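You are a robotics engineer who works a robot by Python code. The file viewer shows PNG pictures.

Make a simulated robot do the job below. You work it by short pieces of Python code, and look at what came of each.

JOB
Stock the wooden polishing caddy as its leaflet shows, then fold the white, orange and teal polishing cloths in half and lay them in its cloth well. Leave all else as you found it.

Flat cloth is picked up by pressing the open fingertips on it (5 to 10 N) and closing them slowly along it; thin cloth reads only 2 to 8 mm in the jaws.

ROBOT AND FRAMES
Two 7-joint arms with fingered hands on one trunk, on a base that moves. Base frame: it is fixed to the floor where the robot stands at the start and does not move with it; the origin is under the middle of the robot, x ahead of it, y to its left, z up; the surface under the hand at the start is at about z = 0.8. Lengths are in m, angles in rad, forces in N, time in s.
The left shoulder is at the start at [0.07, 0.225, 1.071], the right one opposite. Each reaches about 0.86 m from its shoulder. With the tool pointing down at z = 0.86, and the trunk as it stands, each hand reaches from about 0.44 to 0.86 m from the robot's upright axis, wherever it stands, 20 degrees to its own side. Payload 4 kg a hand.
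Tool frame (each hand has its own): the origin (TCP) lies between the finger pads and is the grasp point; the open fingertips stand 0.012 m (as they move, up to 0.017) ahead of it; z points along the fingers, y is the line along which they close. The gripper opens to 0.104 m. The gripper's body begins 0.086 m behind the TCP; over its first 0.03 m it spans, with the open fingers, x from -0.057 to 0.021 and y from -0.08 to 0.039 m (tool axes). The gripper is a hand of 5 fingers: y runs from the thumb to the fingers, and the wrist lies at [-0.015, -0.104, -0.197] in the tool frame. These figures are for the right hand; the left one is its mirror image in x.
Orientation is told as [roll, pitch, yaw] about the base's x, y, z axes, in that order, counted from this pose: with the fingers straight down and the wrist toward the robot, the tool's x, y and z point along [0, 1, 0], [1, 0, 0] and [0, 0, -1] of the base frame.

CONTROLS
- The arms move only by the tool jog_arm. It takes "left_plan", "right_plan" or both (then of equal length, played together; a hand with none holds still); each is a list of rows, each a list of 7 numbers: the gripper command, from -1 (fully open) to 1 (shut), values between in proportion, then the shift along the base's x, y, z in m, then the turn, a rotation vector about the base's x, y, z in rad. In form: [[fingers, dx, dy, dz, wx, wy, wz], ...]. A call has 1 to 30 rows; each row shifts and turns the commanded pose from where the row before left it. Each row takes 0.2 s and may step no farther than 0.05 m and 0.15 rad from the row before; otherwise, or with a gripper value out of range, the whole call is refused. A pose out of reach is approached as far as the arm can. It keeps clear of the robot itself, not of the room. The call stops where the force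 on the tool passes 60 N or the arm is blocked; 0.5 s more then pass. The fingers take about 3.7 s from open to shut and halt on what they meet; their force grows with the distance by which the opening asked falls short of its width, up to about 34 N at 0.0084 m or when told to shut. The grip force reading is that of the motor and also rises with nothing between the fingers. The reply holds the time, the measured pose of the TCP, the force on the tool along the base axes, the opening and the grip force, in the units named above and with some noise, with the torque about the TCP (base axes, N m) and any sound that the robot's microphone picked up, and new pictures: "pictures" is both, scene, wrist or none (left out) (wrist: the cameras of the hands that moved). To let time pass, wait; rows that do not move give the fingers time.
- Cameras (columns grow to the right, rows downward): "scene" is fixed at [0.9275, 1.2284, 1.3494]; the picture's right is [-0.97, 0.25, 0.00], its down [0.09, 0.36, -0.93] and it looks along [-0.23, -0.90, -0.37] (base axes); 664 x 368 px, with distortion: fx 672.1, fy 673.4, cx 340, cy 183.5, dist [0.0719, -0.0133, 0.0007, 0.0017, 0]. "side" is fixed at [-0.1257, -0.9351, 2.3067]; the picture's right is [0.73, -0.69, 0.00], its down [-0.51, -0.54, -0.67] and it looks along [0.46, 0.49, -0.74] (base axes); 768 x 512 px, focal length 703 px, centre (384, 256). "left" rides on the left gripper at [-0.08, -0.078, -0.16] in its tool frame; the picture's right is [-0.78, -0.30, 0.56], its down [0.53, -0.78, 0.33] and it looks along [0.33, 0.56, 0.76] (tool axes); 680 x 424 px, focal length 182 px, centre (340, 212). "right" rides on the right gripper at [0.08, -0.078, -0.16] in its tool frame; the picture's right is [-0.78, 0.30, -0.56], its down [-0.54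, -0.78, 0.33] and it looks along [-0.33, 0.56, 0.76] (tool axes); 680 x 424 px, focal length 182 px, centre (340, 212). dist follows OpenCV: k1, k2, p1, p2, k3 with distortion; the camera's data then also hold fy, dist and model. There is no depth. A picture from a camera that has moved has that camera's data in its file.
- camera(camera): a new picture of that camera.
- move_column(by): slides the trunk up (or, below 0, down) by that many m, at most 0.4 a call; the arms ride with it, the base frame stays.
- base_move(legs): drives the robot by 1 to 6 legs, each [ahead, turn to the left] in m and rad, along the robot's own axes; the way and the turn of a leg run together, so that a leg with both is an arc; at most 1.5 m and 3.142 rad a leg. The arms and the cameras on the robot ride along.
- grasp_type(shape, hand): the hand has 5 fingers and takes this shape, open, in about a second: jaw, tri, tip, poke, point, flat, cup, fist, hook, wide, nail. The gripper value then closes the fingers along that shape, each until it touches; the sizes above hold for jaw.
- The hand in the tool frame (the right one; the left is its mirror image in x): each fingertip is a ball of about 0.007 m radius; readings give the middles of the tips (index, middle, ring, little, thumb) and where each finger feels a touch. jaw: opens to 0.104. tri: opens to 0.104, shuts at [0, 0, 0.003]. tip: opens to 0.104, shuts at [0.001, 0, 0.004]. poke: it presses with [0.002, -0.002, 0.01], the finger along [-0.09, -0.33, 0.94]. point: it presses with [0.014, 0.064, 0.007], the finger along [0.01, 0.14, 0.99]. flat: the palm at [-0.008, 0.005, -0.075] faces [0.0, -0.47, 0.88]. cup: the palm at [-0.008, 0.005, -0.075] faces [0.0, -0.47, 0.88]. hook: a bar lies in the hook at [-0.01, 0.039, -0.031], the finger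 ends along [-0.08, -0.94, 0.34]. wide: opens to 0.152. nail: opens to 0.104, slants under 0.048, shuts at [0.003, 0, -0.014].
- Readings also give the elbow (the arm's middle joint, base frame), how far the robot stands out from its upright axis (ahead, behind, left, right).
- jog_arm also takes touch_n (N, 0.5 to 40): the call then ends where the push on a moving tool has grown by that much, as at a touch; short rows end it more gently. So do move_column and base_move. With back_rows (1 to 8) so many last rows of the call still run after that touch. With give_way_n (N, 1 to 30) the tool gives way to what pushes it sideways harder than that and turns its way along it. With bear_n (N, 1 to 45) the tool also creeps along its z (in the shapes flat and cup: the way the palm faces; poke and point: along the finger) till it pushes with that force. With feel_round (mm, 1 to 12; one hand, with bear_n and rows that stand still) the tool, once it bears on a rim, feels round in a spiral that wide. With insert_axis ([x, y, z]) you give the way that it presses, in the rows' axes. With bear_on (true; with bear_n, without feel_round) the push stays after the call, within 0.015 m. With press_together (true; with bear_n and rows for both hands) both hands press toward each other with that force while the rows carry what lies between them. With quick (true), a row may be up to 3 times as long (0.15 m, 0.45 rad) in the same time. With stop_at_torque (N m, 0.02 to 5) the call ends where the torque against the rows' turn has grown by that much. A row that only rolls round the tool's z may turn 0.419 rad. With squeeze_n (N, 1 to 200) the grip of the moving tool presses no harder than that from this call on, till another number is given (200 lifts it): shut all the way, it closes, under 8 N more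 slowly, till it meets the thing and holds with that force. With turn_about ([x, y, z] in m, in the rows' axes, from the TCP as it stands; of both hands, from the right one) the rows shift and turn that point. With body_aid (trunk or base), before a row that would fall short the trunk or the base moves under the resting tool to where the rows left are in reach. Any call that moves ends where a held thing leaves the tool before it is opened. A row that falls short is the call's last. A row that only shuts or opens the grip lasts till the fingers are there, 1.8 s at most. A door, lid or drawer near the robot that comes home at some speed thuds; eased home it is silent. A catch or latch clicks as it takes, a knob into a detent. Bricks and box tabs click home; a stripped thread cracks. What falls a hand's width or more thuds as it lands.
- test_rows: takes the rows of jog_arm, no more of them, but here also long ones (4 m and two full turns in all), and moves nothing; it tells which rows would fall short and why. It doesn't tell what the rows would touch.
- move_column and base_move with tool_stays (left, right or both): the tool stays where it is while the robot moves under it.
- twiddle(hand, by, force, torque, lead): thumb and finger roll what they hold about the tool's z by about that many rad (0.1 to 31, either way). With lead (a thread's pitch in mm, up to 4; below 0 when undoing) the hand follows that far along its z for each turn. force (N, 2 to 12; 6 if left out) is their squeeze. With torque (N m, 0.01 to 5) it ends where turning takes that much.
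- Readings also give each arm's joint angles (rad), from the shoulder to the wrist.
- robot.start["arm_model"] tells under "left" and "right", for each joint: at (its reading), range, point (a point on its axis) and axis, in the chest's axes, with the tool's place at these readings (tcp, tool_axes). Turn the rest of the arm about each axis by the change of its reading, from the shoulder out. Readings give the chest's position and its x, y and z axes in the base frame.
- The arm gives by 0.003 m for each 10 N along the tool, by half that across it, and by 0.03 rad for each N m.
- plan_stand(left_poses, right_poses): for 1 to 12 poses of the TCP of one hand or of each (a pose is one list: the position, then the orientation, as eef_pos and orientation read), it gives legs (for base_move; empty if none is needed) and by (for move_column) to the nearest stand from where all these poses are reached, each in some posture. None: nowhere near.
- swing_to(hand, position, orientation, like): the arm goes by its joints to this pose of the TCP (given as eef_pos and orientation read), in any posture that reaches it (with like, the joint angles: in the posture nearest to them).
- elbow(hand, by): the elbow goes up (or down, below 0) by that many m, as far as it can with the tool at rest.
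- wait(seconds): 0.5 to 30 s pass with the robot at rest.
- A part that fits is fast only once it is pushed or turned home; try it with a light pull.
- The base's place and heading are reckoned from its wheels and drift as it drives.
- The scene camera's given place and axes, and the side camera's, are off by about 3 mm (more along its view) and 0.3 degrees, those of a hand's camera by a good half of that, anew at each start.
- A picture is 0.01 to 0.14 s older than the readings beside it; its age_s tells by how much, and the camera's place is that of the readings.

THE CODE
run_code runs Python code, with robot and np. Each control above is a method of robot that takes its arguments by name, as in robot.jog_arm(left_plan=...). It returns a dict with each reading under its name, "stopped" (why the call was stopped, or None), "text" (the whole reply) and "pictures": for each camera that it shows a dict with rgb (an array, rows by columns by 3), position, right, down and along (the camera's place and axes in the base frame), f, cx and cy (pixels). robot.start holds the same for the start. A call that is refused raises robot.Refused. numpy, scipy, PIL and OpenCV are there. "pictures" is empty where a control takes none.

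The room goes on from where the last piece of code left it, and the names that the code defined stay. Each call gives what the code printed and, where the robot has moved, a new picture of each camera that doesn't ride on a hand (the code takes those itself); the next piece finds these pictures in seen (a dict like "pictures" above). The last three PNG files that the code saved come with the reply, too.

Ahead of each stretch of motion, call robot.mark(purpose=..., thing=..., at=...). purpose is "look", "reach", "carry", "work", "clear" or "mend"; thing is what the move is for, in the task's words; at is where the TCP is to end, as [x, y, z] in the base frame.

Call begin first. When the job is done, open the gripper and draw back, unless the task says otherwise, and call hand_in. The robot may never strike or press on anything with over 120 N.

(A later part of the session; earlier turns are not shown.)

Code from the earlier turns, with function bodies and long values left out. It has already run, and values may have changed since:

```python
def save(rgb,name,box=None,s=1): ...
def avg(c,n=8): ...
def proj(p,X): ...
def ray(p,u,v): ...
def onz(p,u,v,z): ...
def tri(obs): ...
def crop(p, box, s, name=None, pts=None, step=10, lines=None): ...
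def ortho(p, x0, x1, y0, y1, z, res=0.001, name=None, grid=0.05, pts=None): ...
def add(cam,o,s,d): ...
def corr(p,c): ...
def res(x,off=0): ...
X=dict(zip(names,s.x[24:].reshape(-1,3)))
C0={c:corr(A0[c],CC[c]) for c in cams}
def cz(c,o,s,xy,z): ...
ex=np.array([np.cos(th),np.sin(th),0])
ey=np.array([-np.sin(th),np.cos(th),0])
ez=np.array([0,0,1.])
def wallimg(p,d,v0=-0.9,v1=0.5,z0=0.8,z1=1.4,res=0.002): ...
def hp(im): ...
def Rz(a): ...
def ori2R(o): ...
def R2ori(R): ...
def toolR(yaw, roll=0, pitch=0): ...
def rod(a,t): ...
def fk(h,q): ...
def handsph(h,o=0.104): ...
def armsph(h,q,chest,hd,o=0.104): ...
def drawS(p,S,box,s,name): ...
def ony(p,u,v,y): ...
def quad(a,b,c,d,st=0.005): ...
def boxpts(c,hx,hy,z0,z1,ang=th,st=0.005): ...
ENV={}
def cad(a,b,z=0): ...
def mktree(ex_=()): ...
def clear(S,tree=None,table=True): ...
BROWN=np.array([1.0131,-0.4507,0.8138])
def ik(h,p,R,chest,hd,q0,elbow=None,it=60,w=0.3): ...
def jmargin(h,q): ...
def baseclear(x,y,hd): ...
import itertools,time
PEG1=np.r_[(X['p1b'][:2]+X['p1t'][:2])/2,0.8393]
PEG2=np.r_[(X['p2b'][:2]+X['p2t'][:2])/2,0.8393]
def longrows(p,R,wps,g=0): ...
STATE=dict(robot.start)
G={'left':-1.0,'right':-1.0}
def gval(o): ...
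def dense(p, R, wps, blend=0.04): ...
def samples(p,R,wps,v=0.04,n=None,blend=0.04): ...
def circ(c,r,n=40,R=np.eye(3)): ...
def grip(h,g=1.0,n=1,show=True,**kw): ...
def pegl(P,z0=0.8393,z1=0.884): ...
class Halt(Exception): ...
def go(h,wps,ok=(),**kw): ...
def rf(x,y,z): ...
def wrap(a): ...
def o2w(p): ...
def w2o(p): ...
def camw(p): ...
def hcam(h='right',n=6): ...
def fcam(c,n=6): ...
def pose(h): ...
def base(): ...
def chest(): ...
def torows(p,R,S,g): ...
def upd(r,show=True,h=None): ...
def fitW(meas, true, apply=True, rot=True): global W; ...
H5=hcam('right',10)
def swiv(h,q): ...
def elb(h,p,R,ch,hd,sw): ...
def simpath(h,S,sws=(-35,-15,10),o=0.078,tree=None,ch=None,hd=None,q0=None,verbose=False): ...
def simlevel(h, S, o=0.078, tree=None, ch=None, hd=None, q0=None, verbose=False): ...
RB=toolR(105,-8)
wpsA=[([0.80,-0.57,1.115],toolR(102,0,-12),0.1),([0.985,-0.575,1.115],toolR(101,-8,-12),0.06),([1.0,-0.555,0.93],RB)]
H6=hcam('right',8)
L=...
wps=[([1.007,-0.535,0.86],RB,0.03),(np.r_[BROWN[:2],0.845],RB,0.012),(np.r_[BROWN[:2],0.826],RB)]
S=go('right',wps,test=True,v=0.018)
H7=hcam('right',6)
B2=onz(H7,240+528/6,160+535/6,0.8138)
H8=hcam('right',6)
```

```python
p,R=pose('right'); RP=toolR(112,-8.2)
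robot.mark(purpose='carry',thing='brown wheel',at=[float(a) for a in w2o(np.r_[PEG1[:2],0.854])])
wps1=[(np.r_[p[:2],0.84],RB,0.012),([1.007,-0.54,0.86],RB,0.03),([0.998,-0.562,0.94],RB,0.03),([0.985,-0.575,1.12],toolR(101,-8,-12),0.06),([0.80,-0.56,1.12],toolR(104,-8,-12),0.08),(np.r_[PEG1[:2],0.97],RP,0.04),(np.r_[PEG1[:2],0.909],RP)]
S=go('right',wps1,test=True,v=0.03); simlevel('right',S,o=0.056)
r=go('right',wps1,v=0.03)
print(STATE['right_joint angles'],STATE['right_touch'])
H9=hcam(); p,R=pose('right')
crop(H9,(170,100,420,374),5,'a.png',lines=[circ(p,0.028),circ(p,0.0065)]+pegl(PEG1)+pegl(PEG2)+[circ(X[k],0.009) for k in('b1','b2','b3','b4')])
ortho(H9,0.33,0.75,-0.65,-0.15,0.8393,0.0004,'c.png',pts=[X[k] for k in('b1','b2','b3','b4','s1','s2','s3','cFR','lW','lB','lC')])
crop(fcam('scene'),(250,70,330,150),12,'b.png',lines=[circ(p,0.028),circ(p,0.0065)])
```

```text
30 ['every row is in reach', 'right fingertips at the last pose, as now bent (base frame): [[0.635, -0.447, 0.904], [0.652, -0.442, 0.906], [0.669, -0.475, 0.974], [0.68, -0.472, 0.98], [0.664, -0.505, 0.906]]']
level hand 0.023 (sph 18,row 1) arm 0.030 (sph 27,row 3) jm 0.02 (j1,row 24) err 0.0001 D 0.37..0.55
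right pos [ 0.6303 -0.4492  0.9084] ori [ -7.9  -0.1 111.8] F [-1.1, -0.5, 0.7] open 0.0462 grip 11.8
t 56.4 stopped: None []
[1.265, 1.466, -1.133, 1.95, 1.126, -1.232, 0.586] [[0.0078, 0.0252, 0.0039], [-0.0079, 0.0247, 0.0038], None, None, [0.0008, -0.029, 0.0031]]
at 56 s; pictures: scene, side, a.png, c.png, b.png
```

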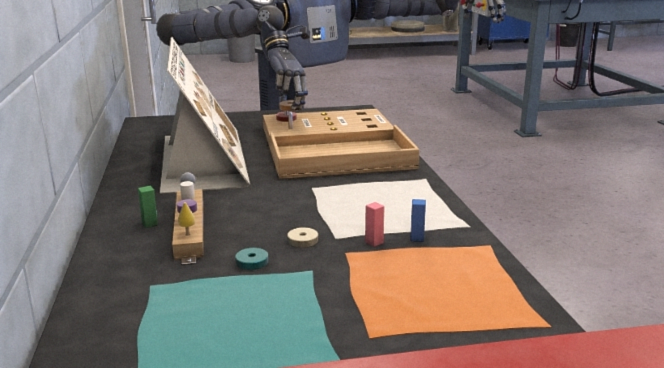

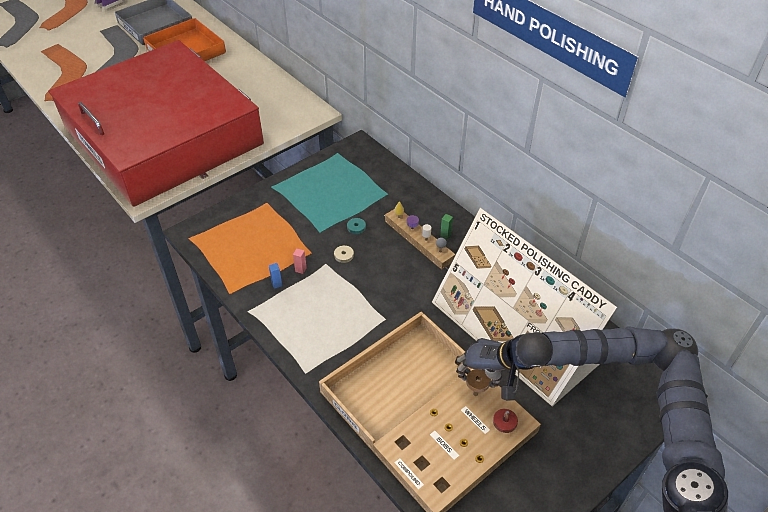

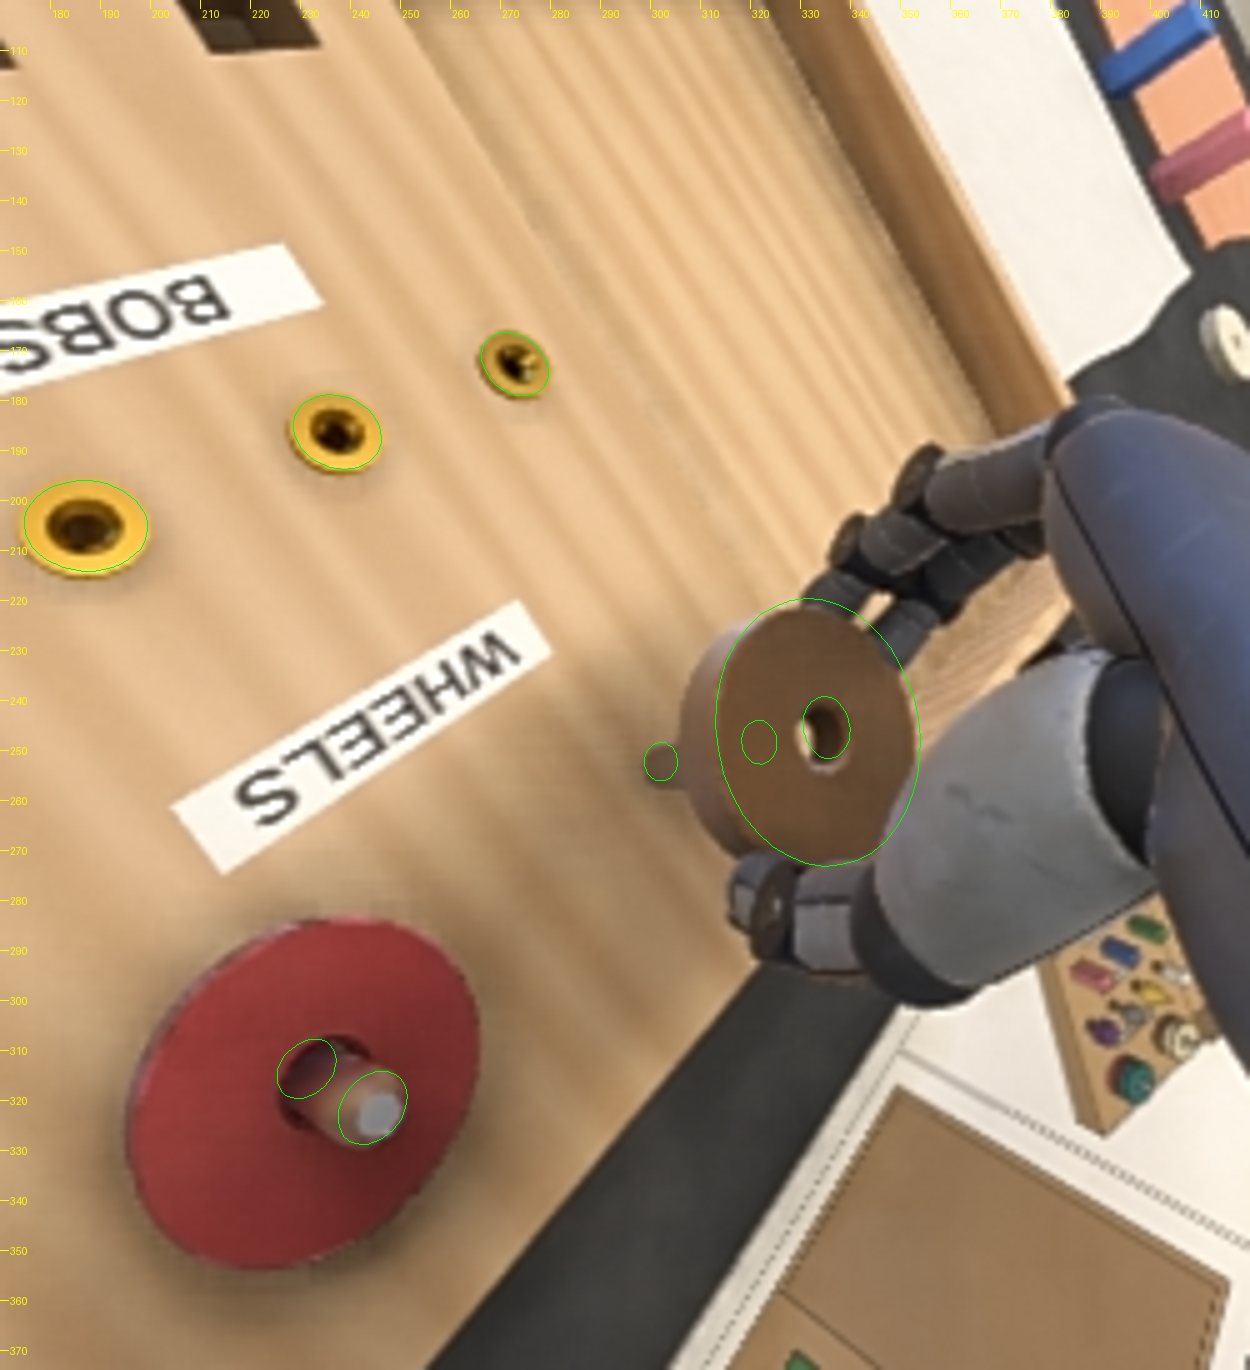

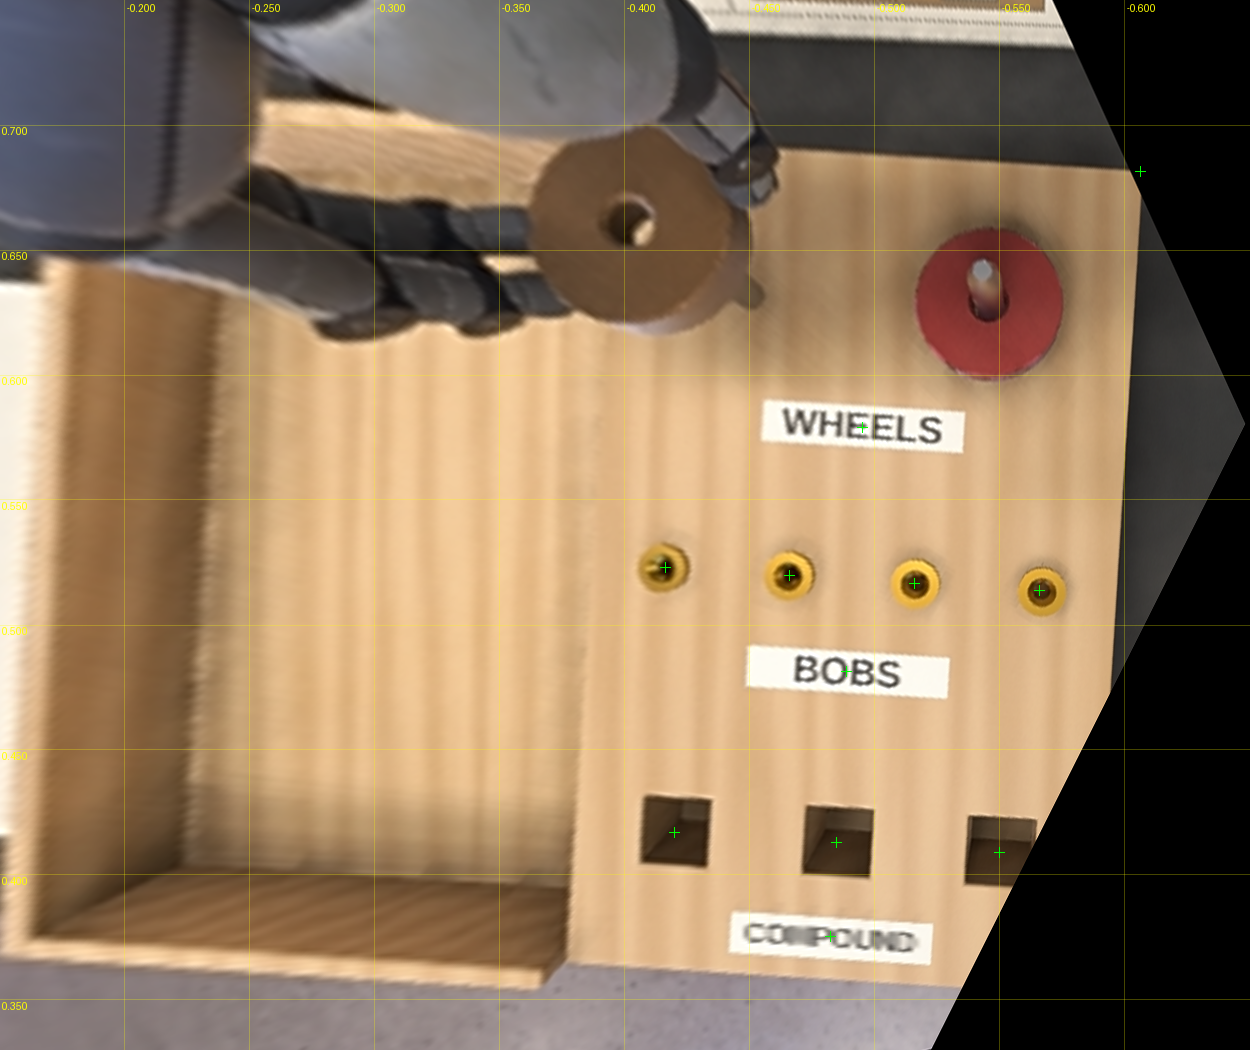

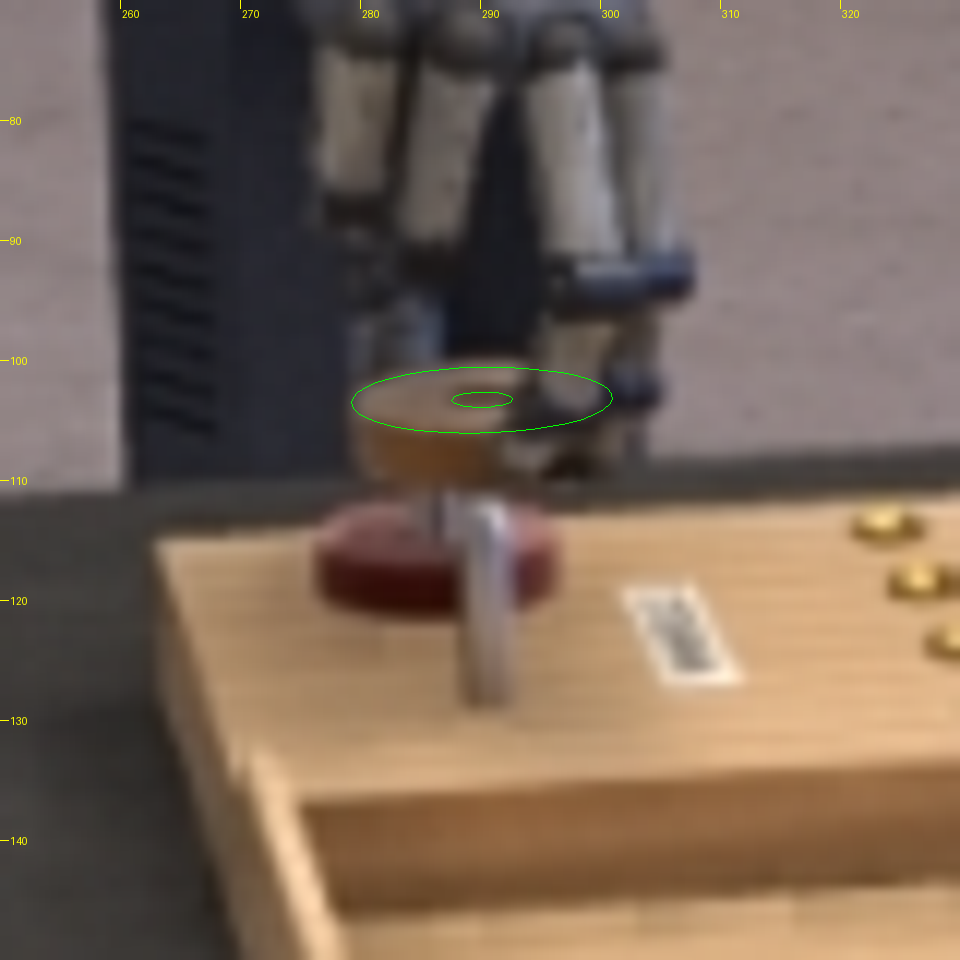

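```python
PEG1[:2]=[0.6313,-0.4497]
hole=onz(H9,170+824/5,100+736/5,p[2]); off=hole-p; print(off)
t=PEG1[:2]-off[:2]
r=go('right',[(np.r_[t,0.903],RP,0.002),(np.r_[t,0.8505],RP)],v=0.005,touch_n=6,ok=('touch','push'))
print(STATE['right_touch'])
H10=hcam(); p,R=pose('right')
crop(H10,(240,160,420,340),6,'a.png',lines=[circ(p,0.028),circ(p,0.0065)]+pegl(PEG1))
```

```text
[ 0.00078621 -0.00199094  0.        ]
right pos [ 0.6304 -0.4482  0.8535] ori [ -8.2  -0.1 111.8] F [0.6, -0.6, 4.0] open 0.0462 grip 12.3
t 59.5 stopped: None []
[[0.0102, 0.027, 0.0073], [-0.0077, 0.024, 0.0038], None, None, [0.0018, -0.0291, 0.002]]
at 59 s; pictures: scene, side, a.png
```

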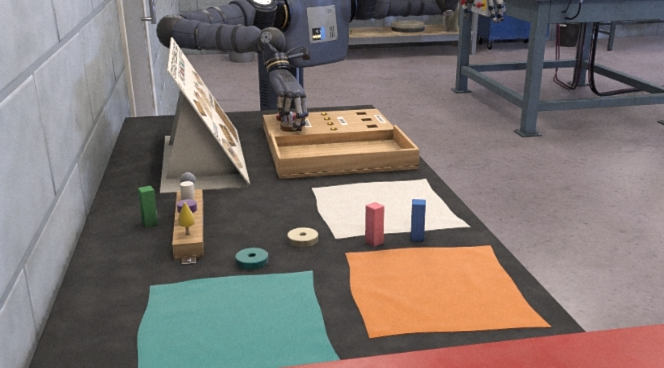

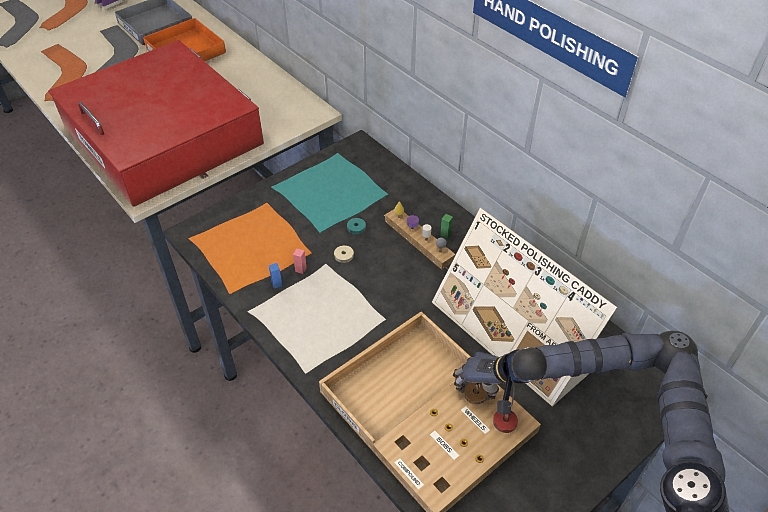

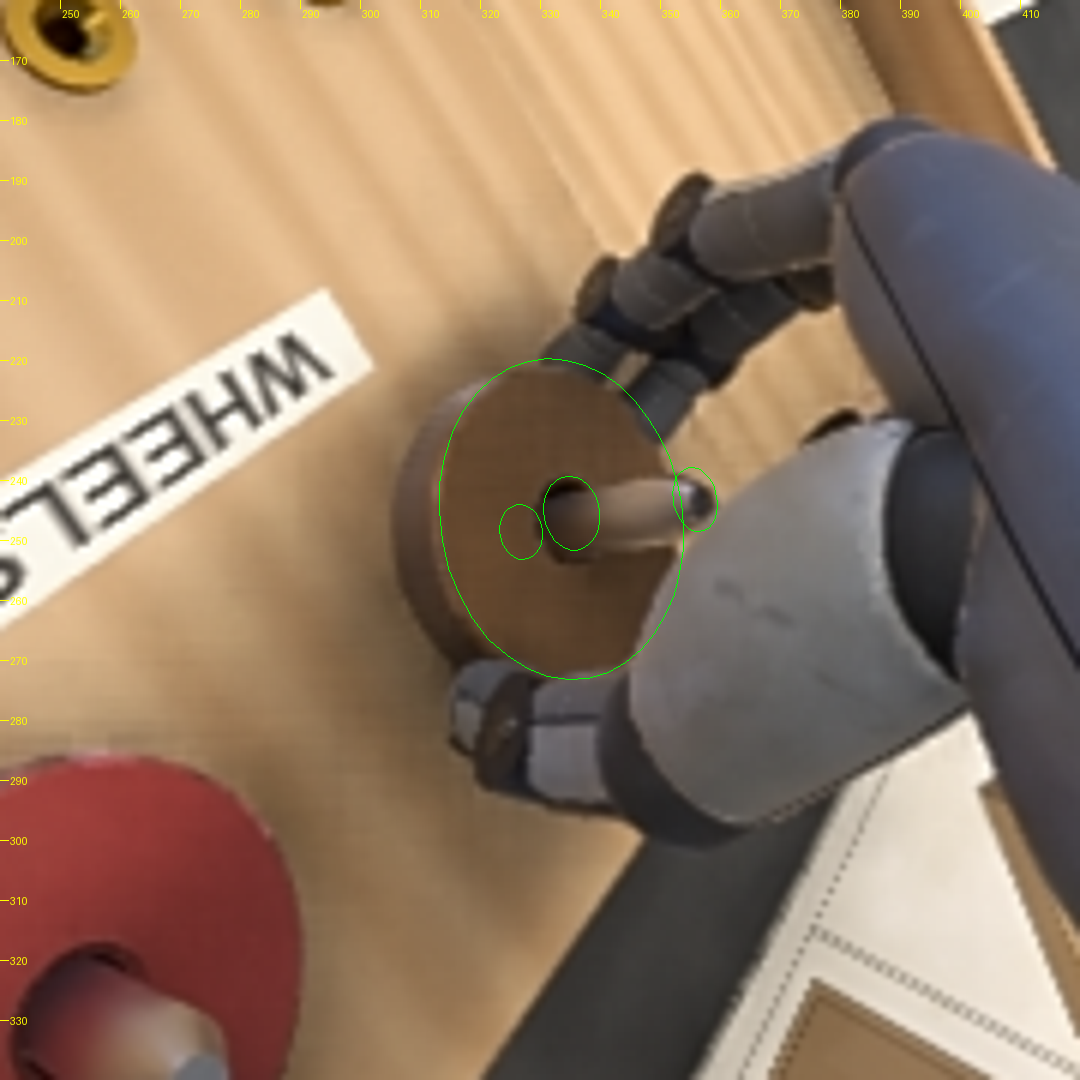

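```python
def P3(k,z): return np.r_[X[k][:2],z]
tasks=[('teal',P3('teal',.8135),range(-30,91,15)),('cream',P3('cream',.8135),range(-30,91,15)),('peg1',np.r_[PEG1[:2],.89],range(-60,31,15)),('peg2',np.r_[PEG2[:2],.89],range(-60,31,15)),
 ('yel',P3('yel',.862),range(-30,46,15)),('yelup',P3('yel',.92),range(-30,46,15)),('grey',P3('grey',.866),range(-30,46,15)),('b1',P3('b1',.9),(-45,-30,-15,0,15)),('b4',P3('b4',.9),(-45,-30,-15,0,15)),
 ('green',P3('green',.865),(18,)),('pink',P3('pink',.865),(26,116)),('blue',P3('blue',.865),(67.6,-22.4)),('s1',P3('s1',.88),(-3.5,)),('s3',P3('s3',.875),(-3.5,)),('s3u',P3('s3',.93),(-3.5,))]
def chestdist(S,ch,hd):
    L=(S[:,:3]-ch)@Rz(hd); d=np.maximum(np.abs(L-[0.035,0,-0.04])-[0.135,0.15,0.15],0); return np.linalg.norm(d,axis=1)-S[:,3]
res_=[]
for x,y,hdd,zc in itertools.product(np.arange(0.05,0.33,0.03),np.arange(-0.3,0.15,0.04),range(0,56,10),(1.071,1.15,1.22,1.3)):
    hd=np.radians(hdd); b=baseclear(x,y,hd)
    if b[0]<0.05 or b[1]<0.06: continue
    ch=np.array([x,y,zc]); sh=ch+Rz(hd)@np.array([0.07,-0.225,0]); worst=[]
    for nm,p,yaws in tasks:
        best=-9
        for yw in yaws:
            a=np.radians(yw); Wr=p+np.array([-0.104*np.cos(a)+0.015*np.sin(a),-0.104*np.sin(a)-0.015*np.cos(a),0.197]); v=Rz(-hd)@(Wr-sh); D=np.linalg.norm(v)
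            az=np.degrees(np.arctan2(v[1],v[0])); L=Rz(-hd)@(Wr-ch); dc=np.linalg.norm(np.maximum(np.abs(L-[0.035,0,-0.04])-[0.135,0.15,0.15],0))
            m=min((0.625-D)/0.04,(D-0.25)/0.08,(az+130)/30,(dc-0.08)/0.05); best=max(best,m)
        worst.append((best,nm))
    res_.append((round(min(worst)[0],2),round(x,2),round(y,2),hdd,zc,sorted(worst)[:3]))
res_.sort(key=lambda a:-a[0])
for r in res_[:12]: print(r[:5],[(round(a,2),b) for a,b in r[5]])
```

```text
(np.float64(0.49), np.float64(0.17), np.float64(0.06), 20, 1.22) [(np.float64(0.49), 'green'), (np.float64(0.63), 's3'), (np.float64(0.63), 's3u')]
(np.float64(0.48), np.float64(0.2), np.float64(0.06), 10, 1.15) [(np.float64(0.48), 's1'), (np.float64(0.59), 'blue'), (np.float64(0.67), 'green')]
(np.float64(0.47), np.float64(0.2), np.float64(0.06), 20, 1.3) [(np.float64(0.47), 's1'), (np.float64(0.5), 's3'), (np.float64(0.5), 's3u')]
(np.float64(0.45), np.float64(0.17), np.float64(0.06), 20, 1.071) [(np.float64(0.45), 'blue'), (np.float64(0.63), 's3'), (np.float64(0.63), 's3u')]
(np.float64(0.45), np.float64(0.17), np.float64(0.06), 20, 1.15) [(np.float64(0.45), 'blue'), (np.float64(0.63), 's3'), (np.float64(0.63), 's3u')]
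(np.float64(0.45), np.float64(0.2), np.float64(0.02), 20, 1.22) [(np.float64(0.45), 's1'), (np.float64(0.48), 's3'), (np.float64(0.48), 's3u')]
(np.float64(0.44), np.float64(0.2), np.float64(0.06), 20, 1.22) [(np.float64(0.44), 'blue'), (np.float64(0.47), 's1'), (np.float64(0.5), 's3')]
(np.float64(0.42), np.float64(0.2), np.float64(0.1), 10, 1.22) [(np.float64(0.42), 'green'), (np.float64(0.52), 'blue'), (np.float64(0.98), 's3')]
(np.float64(0.41), np.float64(0.17), np.float64(0.1), 20, 1.22) [(np.float64(0.41), 'blue'), (np.float64(0.57), 'green'), (np.float64(0.63), 's3')]
(np.float64(0.41), np.float64(0.2), np.float64(0.1), 20, 1.3) [(np.float64(0.41), 'blue'), (np.float64(0.5), 's1'), (np.float64(0.51), 's3')]
(np.float64(0.4), np.float64(0.2), np.float64(0.02), 20, 1.3) [(np.float64(0.4), 'green'), (np.float64(0.45), 's1'), (np.float64(0.48), 's3')]
(np.float64(0.36), np.float64(0.11), np.float64(0.1), 30, 1.071) [(np.float64(0.36), 'green'), (np.float64(0.41), 's3'), (np.float64(0.41), 's3u')]
at 59 s; pictures: none, as the robot has not moved
```

```python
def score(tk,ch,hd):
    sh=ch+Rz(hd)@np.array([0.07,-0.225,0]); worst=[]; Q=Rz(-hd)
    for nm,p,yaws in tk:
        best=-9
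        for yw in yaws:
            a=np.radians(yw); Wr=p+np.array([-0.104*np.cos(a)+0.015*np.sin(a),-0.104*np.sin(a)-0.015*np.cos(a),0.197]); v=Q@(Wr-sh); D=np.linalg.norm(v)
            az=np.degrees(np.arctan2(v[1],v[0])); L=Q@(Wr-ch); dc=np.linalg.norm(np.maximum(np.abs(L-[0.035,0,-0.04])-[0.135,0.15,0.15],0))
            m=min((0.625-D)/0.04,(D-0.25)/0.08,(az+130)/30,(dc-0.08)/0.05); best=max(best,m)
        worst.append((round(float(best),2),nm))
    return sorted(worst)
t1=tasks[:10]; t2=tasks[10:]
res_=[]
for x,y,hdd,zc in itertools.product(np.arange(0.14,0.36,0.03),np.arange(-0.15,0.2,0.04),range(0,46,10),(1.071,1.15)):
    hd=np.radians(hdd); b=baseclear(x,y,hd)
    if b[0]<0.07 or b[1]<0.06: continue
    s1=score(t1,np.array([x,y,zc]),hd)
    if s1[0][0]<0.6: continue
    for d in (0.1,0.15,0.2):
        s2=score(t2,np.array([x-d*np.cos(hd),y-d*np.sin(hd),zc]),hd)
        res_.append((min(s1[0][0],s2[0][0]),round(float(x),2),round(float(y),2),hdd,zc,d,s1[:2],s2[:2]))
res_.sort(key=lambda a:-a[0])
for r in res_[:14]: print(*r)
# red box
for q in [(258,101),(181,41),(50,92),(118,168)]: print([np.round(onz(C0['side'],*q,z),3) for z in (1.0,1.05)])
print(tri([(C0['side'],(258,101)),(H5,(913/2,308/2))]), tri([(C0['side'],(258,101)),(H5,(965/2,279/2))]),tri([(C0['side'],(118,168)),(H5,(871/2,142/2))]),tri([(C0['side'],(133,222)),(H5,(816/2,182/2))]))
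```

```text
1.53 0.26 0.17 0 1.071 0.2 [(1.53, 'green'), (1.75, 'b4')] [(1.6, 'blue'), (1.97, 's3')]
1.53 0.29 0.13 0 1.15 0.2 [(1.53, 'b1'), (1.66, 'b4')] [(1.55, 's1'), (1.57, 'blue')]
1.51 0.26 0.13 0 1.071 0.2 [(1.51, 'green'), (1.58, 'b1')] [(1.63, 's1'), (1.95, 'blue')]
1.45 0.29 0.13 0 1.071 0.2 [(1.49, 'b1'), (1.66, 'b4')] [(1.45, 'blue'), (1.46, 's1')]
1.41 0.23 0.13 10 1.15 0.2 [(1.41, 'b4'), (1.44, 'b1')] [(1.44, 's1'), (1.67, 's3')]
1.38 0.29 0.17 0 1.15 0.2 [(1.63, 'b4'), (1.65, 'b1')] [(1.38, 'blue'), (1.87, 's3')]
1.37 0.23 0.17 10 1.071 0.2 [(1.37, 'b4'), (1.42, 'b1')] [(1.62, 's3'), (1.62, 's3u')]
1.37 0.23 0.17 10 1.15 0.2 [(1.37, 'b4'), (1.42, 'b1')] [(1.62, 's3'), (1.62, 's3u')]
1.36 0.26 0.17 0 1.15 0.2 [(1.36, 'green'), (1.75, 'b4')] [(1.73, 'blue'), (1.97, 's3')]
1.35 0.23 0.13 10 1.071 0.2 [(1.41, 'b4'), (1.44, 'b1')] [(1.35, 's1'), (1.67, 's3')]
1.34 0.26 0.13 0 1.15 0.15 [(1.34, 'green'), (1.61, 'b1')] [(1.36, 'blue'), (1.45, 's1')]
1.34 0.26 0.13 0 1.15 0.2 [(1.34, 'green'), (1.61, 'b1')] [(1.71, 's1'), (1.98, 'blue')]
1.33 0.29 0.17 0 1.071 0.2 [(1.63, 'b4'), (1.65, 'b1')] [(1.33, 'blue'), (1.87, 's3')]
1.31 0.23 0.17 10 1.15 0.15 [(1.37, 'b4'), (1.42, 'b1')] [(1.31, 'blue'), (1.43, 's3')]
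[array([0.836, 0.658, 1.   ]), array([0.799, 0.597, 1.05 ])]
[array([0.851, 1.12 , 1.   ]), array([0.813, 1.041, 1.05 ])]
[array([0.387, 1.148, 1.   ]), array([0.367, 1.068, 1.05 ])]
[array([0.361, 0.673, 1.   ]), array([0.342, 0.611, 1.05 ])]
(array([0.96513968, 0.89007758, 0.8035315 ]), [[-2.3, 2.7], [10.7, 4.2]]) (array([0.86158817, 0.70288266, 0.96254186]), [[-0.4, 0.4], [1.7, 0.8]]) (array([0.37961892, 0.73726232, 0.9472222 ]), [[-0.1, 0.2], [0.9, 0.2]]) (array([0.34817297, 0.67579515, 0.7920449 ]), [[0.2, -0.3], [-0.9, -0.2]])
at 59 s; pictures: none, as the robot has not moved
```

```python
def release(h,o,wps,v=0.045,blend=0.035,n0=1,g2=None,zfree=None):
    p,R=pose(h); S=samples(p,R,wps,v,blend=blend); g=gval(o)
    gs=[g if (g2 is None or i<3) else g2 for i in range(len(S))]
    rows=[[g,0,0,0,0,0,0]]*n0+torows(p,R,S,gs); G[h]=gs[-1]
    r=upd(robot.jog_arm(**{h+'_plan':rows[:30]}),h=h)
    if r['stopped']: raise Halt(r['stopped'])
    if len(rows)>30:
        r=upd(robot.jog_arm(**{h+'_plan':rows[30:]}),h=h)
        if r['stopped']: raise Halt(r['stopped'])
    return r
p,R=pose('right'); hd=np.degrees(base()[2]); t=rf(0.47,-0.30,1.0)
robot.mark(purpose='clear',thing='brown wheel',at=[float(a) for a in w2o(t)])
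r=release('right',0.072,[(p+[0,0,0.085],R),(t,toolR(hd-3))])
crop(fcam('scene'),(250,70,330,150),12,'b.png')
```

```text
right pos [ 0.518  -0.5512  0.9977] ori [  0.    0.2 115.2] F [-0.6, -0.7, 0.1] open 0.0728 grip 0.1
t 62.4 stopped: None []
at 62 s; pictures: scene, side, b.png
```

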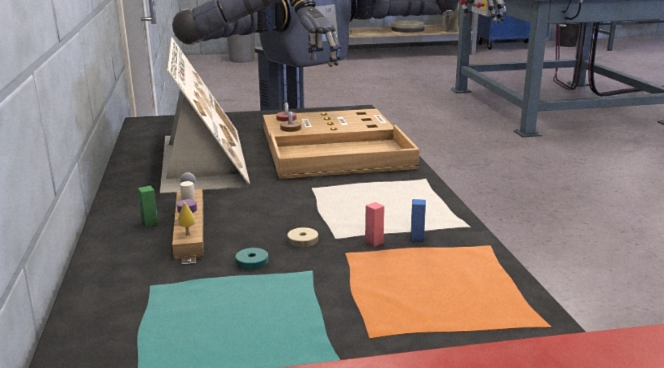

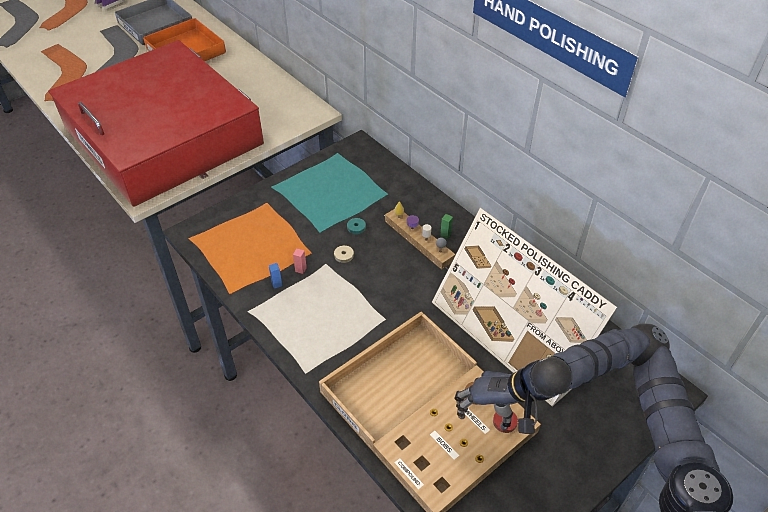

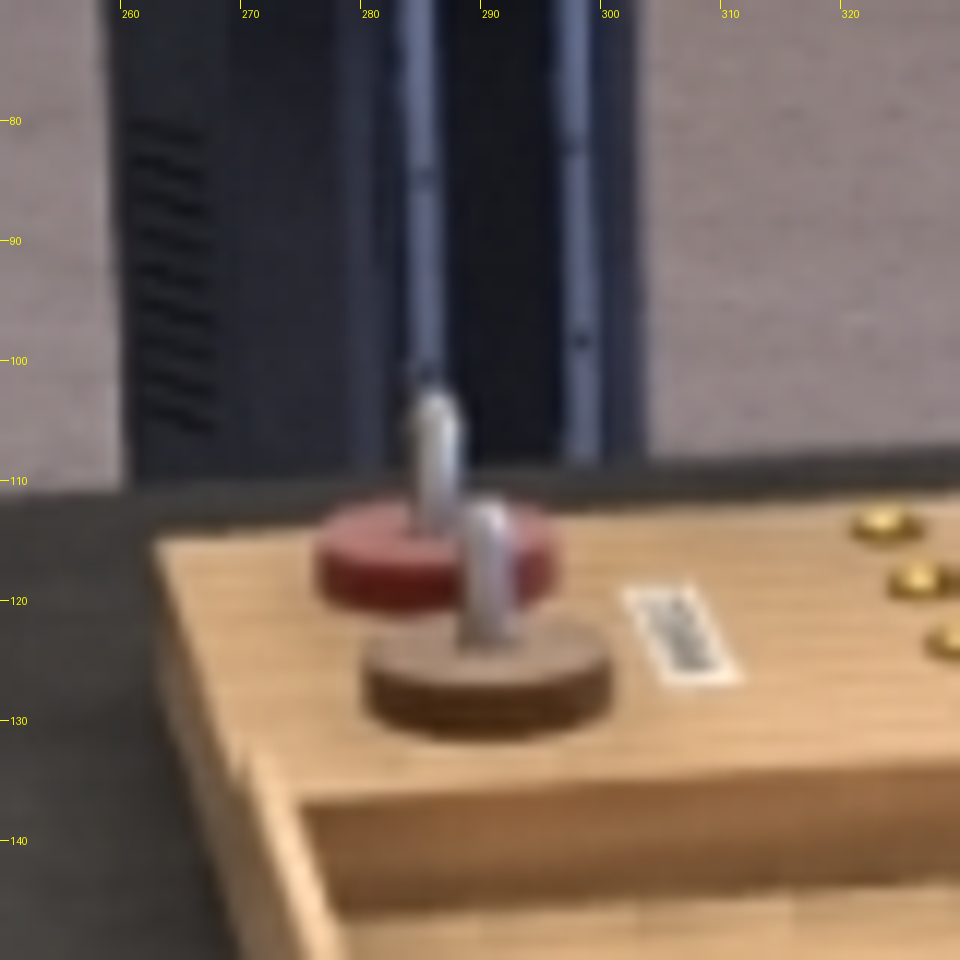

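```python
LEG=np.array([0.358,-0.748])
def simlegs(legs,b=None,arms=True):
    b=base().copy() if b is None else np.array(b,float); mb=mc=ma=9; zc=chest()[2]
    loc={h:armsph(h,STATE[h+'_joint angles'],np.array([0,0,zc]),0,STATE[h+'_opening']) for h in('left','right')}
    S0=np.vstack(list(loc.values()))
    for a,t in legs:
        n=30
        for i in range(n):
            b[2]+=t/n/2; b[:2]+=a/n*np.array([np.cos(b[2]),np.sin(b[2])]); b[2]+=t/n/2
            c=baseclear(*b); mb=min(mb,c[0],np.linalg.norm(b[:2]-LEG)-0.30); mc=min(mc,c[1])
            S=S0.copy(); S[:,:3]=S[:,:3]@Rz(b[2]).T+np.r_[b[:2],0]; ma=min(ma,clear(S,table=False).min())
        print('  ',np.round(b[:2],3),round(np.degrees(b[2]),1))
    print('base %.3f column %.3f arms %.3f'%(mb,mc,ma)); return b
ENV['redbox']=boxpts(np.array([0.63,0.96]),0.25,0.25,0.8,0.965,st=0.01); TREE=mktree()
b=base(); t1=np.radians(180)-b[2]
legs=[[0,t1],[0.10,0],[0.38*np.radians(93),-np.radians(93)],[0.35,0]]
simlegs(legs)
robot.mark(purpose='reach',thing='teal wheel',at=[float(a) for a in w2o(X['teal'])])
def drive(legs):
    r=upd(robot.base_move(legs=[[float(a),float(t/0.9864)] for a,t in legs]),show=False); print('stopped',r['stopped'],'base',np.round(base()[:2],3),round(np.degrees(base()[2]),1))
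    if r['stopped']: raise Halt(r['stopped'])
    return r
drive(legs)
H=hcam('right',6); save(H['rgb'],'a.png',None,2)
ortho(H,0.3,1.05,-0.4,0.6,0.8015,0.0008,'b.png',pts=[X[k] for k in('wNL','wFL','wFR','wNR','oNR','oFR','oNL','oFL','tNR','tFL','tFR')])
```

```text
[ 0.472 -1.106] 180.0
   [ 0.372 -1.106] 180.0
   [-0.008 -0.706] 87.0
   [ 0.011 -0.357] 87.0
base 0.054 column 0.205 arms 0.058
stopped None base [ 0.001 -0.378] 86.4
at 72 s; pictures: scene, side, a.png, b.png
```

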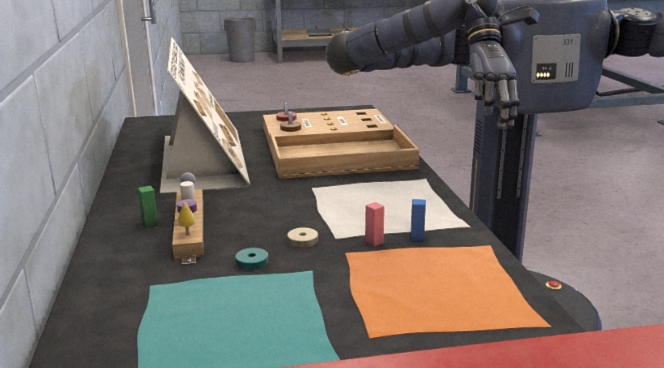

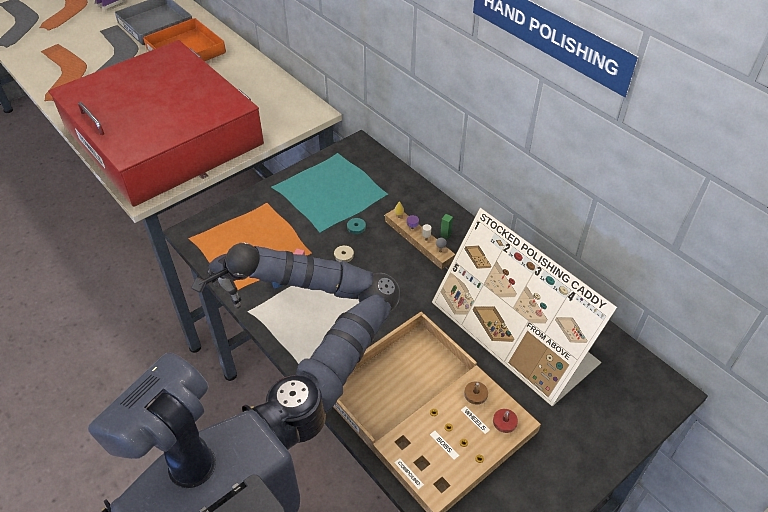

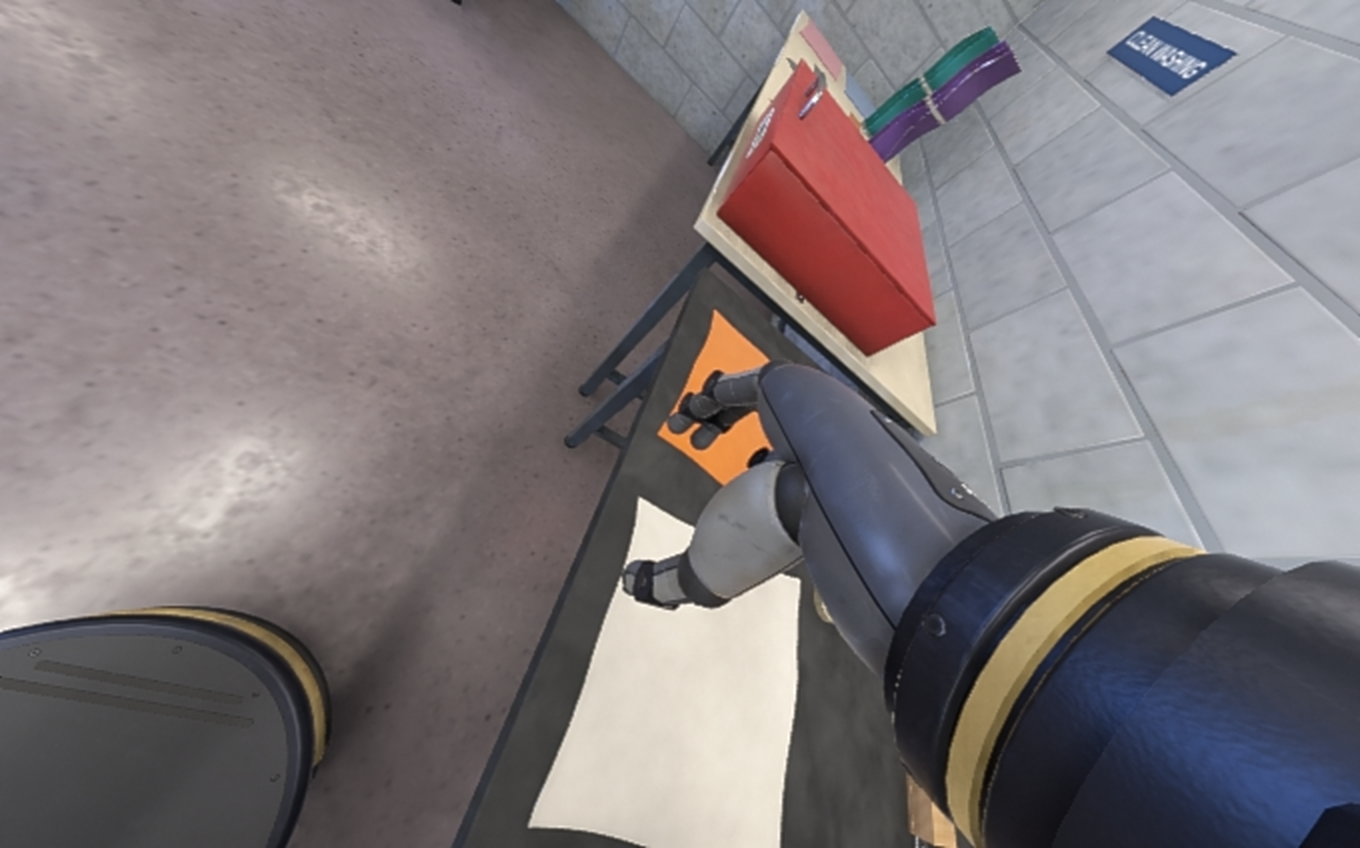

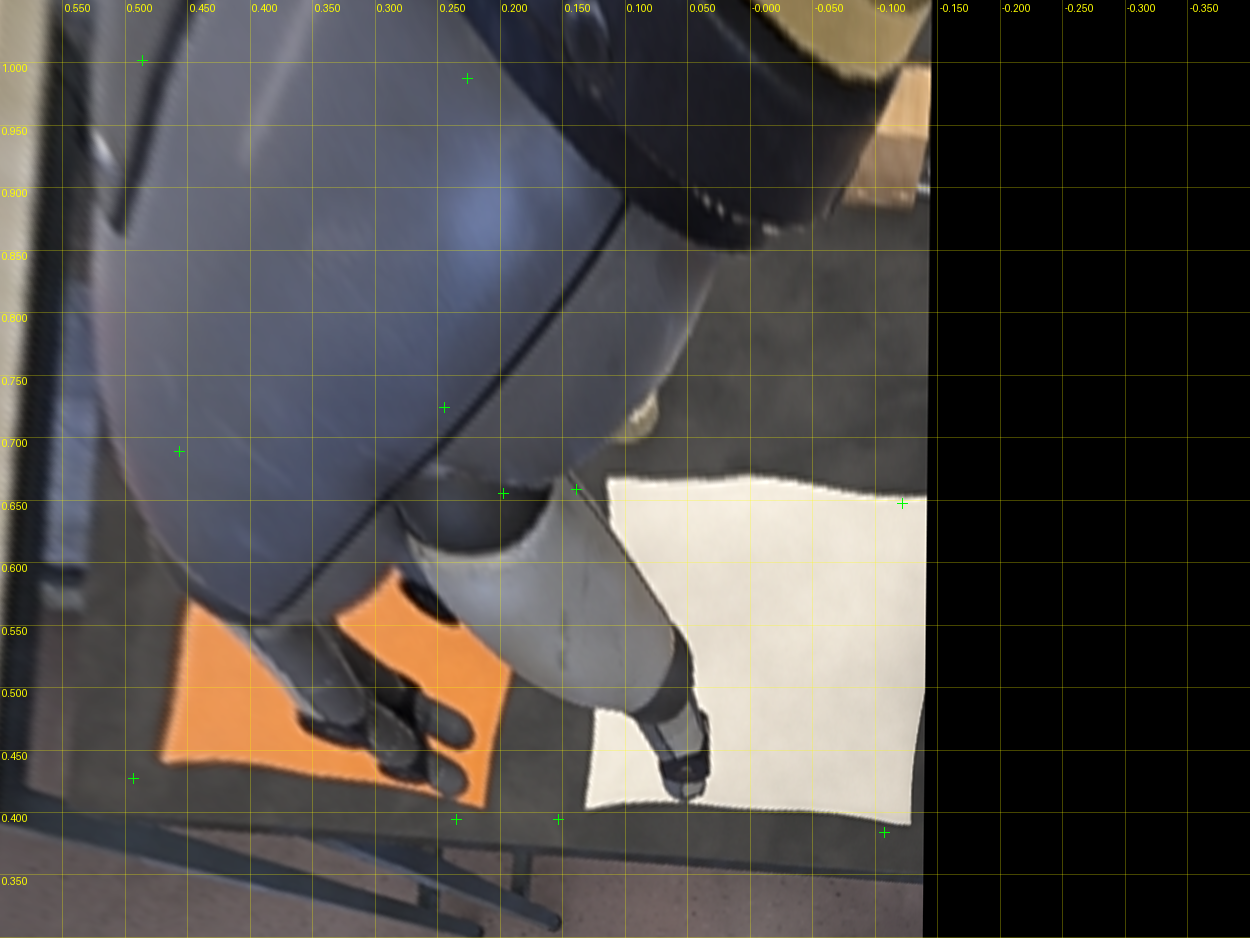

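```python
def opt(x1,y1,res,u,v,z): return np.array([x1-v*res,y1-u*res,z])
pts=dict(oNL=(160,763),oNR=(486,808),wNL=(585,809),wNR=(911,825),wFL=(607,477))
fitW([opt(1.05,0.6,0.0008,u,v,0.8) for u,v in pts.values()],[X[k] for k in pts]); b=base(); print(b)
def vtest(h,stand,wps):
    # reach test as if the robot stood at 'stand'
    b=base(); Q=Rz(b[2]-stand[2]); dz=0 if len(stand)<4 else chest()[2]-stand[3]
    w=[(Q@(np.array(p)-np.r_[stand[:2],0])+np.r_[b[:2],dz],Q@R) for p,R in wps]
    p,R=pose(h); r=robot.test_rows(**{h+'_plan':torows(p,R,w,G[h])})
    return [l for l in r['text'].split('\n') if 'fingertips' not in l]
B1=np.array([0.25,0.13,0.0]); B2=np.array([0.06,0.13,0.0])
print(vtest('right',B1,[(P3('teal',.87),toolR(40)),(P3('teal',.8135),toolR(40)),([0.7,-0.05,0.93],toolR(20)),(np.r_[PEG2[:2],.93],toolR(-20)),(np.r_[PEG2[:2],.867],toolR(-20)),([0.7,-0.05,0.93],toolR(20)),(P3('cream',.8135),toolR(40)),([0.7,-0.05,0.93],toolR(20)),(np.r_[PEG1[:2],.867],toolR(-10))]))
print(vtest('right',B1,[(P3('yel',.92),toolR(10)),(P3('yel',.86),toolR(10)),(P3('green',.95),toolR(18)),(P3('green',.86),toolR(18)),([0.7,-0.1,0.97],toolR(0)),(P3('b1',.94),toolR(-15)),(P3('b1',.87),toolR(-15)),(P3('b4',.94),toolR(-15)),(P3('b4',.87),toolR(-15))]))
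print(vtest('right',B2,[(P3('s1',.94),toolR(-3.5)),(P3('s1',.87),toolR(-3.5)),([0.55,-0.2,0.95],toolR(20)),(P3('blue',.93),toolR(67.6)),(P3('blue',.86),toolR(67.6)),(P3('pink',.86),toolR(26)),([0.55,-0.2,0.95],toolR(20)),(P3('s3',.94),toolR(-3.5)),(P3('s3',.87),toolR(-3.5))]))
# straight, then one arc
tn=B1[2]-b[2]; e0=np.array([np.cos(b[2]),np.sin(b[2])]); arc=np.array([np.sin(B1[2])-np.sin(b[2]),-np.cos(B1[2])+np.cos(b[2])])/tn
d,a=np.linalg.solve(np.c_[e0,arc],B1[:2]-b[:2]); legs=[[d,0],[a,tn]]; print(legs); simlegs(legs)
```

```text
drift deg 0.63 shift mm [-9.2 22.3] resid mm 2.2
[-0.00276352 -0.36101169  1.51898445]
['every row is in reach']
['every row is in reach']
['every row is in reach']
[[np.float64(0.2643709825516265), 0], [np.float64(0.3636347701833398), np.float64(-1.5189844501557093)]]
   [ 0.011 -0.097] 87.0
   [0.25 0.13] 0.0
base 0.137 column 0.207 arms 0.060
at 72 s; pictures: scene, side
```

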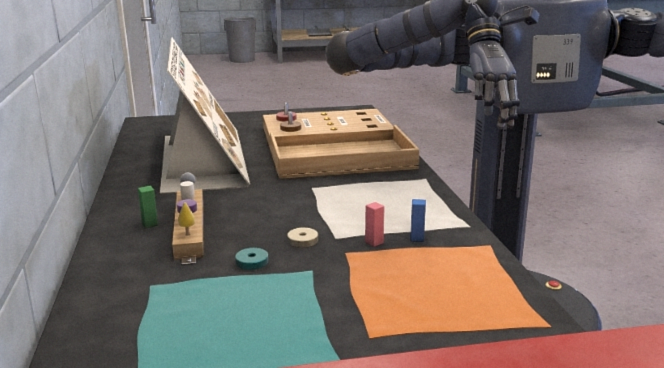

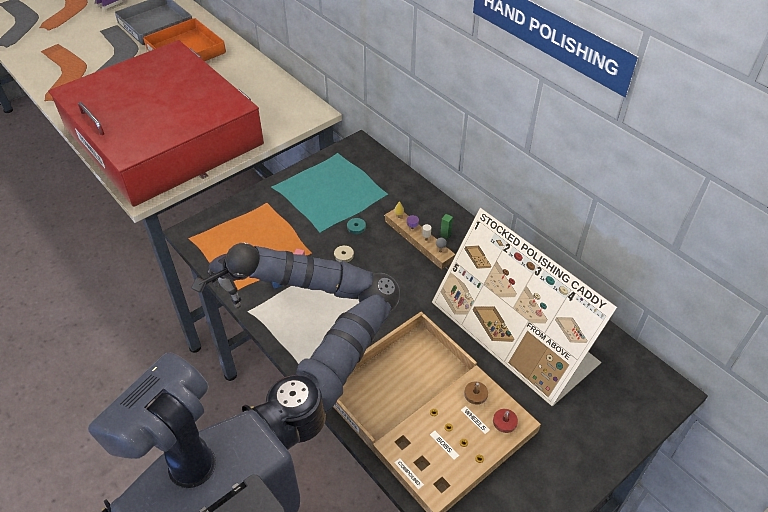

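```python
drive(legs)
H11=hcam('right',8); save(H11['rgb'],'a.png',None,2)
ortho(H11,0.3,1.05,-0.65,0.55,0.8015,0.0008,'b.png',pts=[X[k] for k in('wNL','wFL','wFR','wNR','oNR','oFR','oNL','oFL','tNR','tFL','tFR')])
```

```text
stopped None base [0.254 0.122] -3.3
at 79 s; pictures: scene, side, a.png, b.png
```

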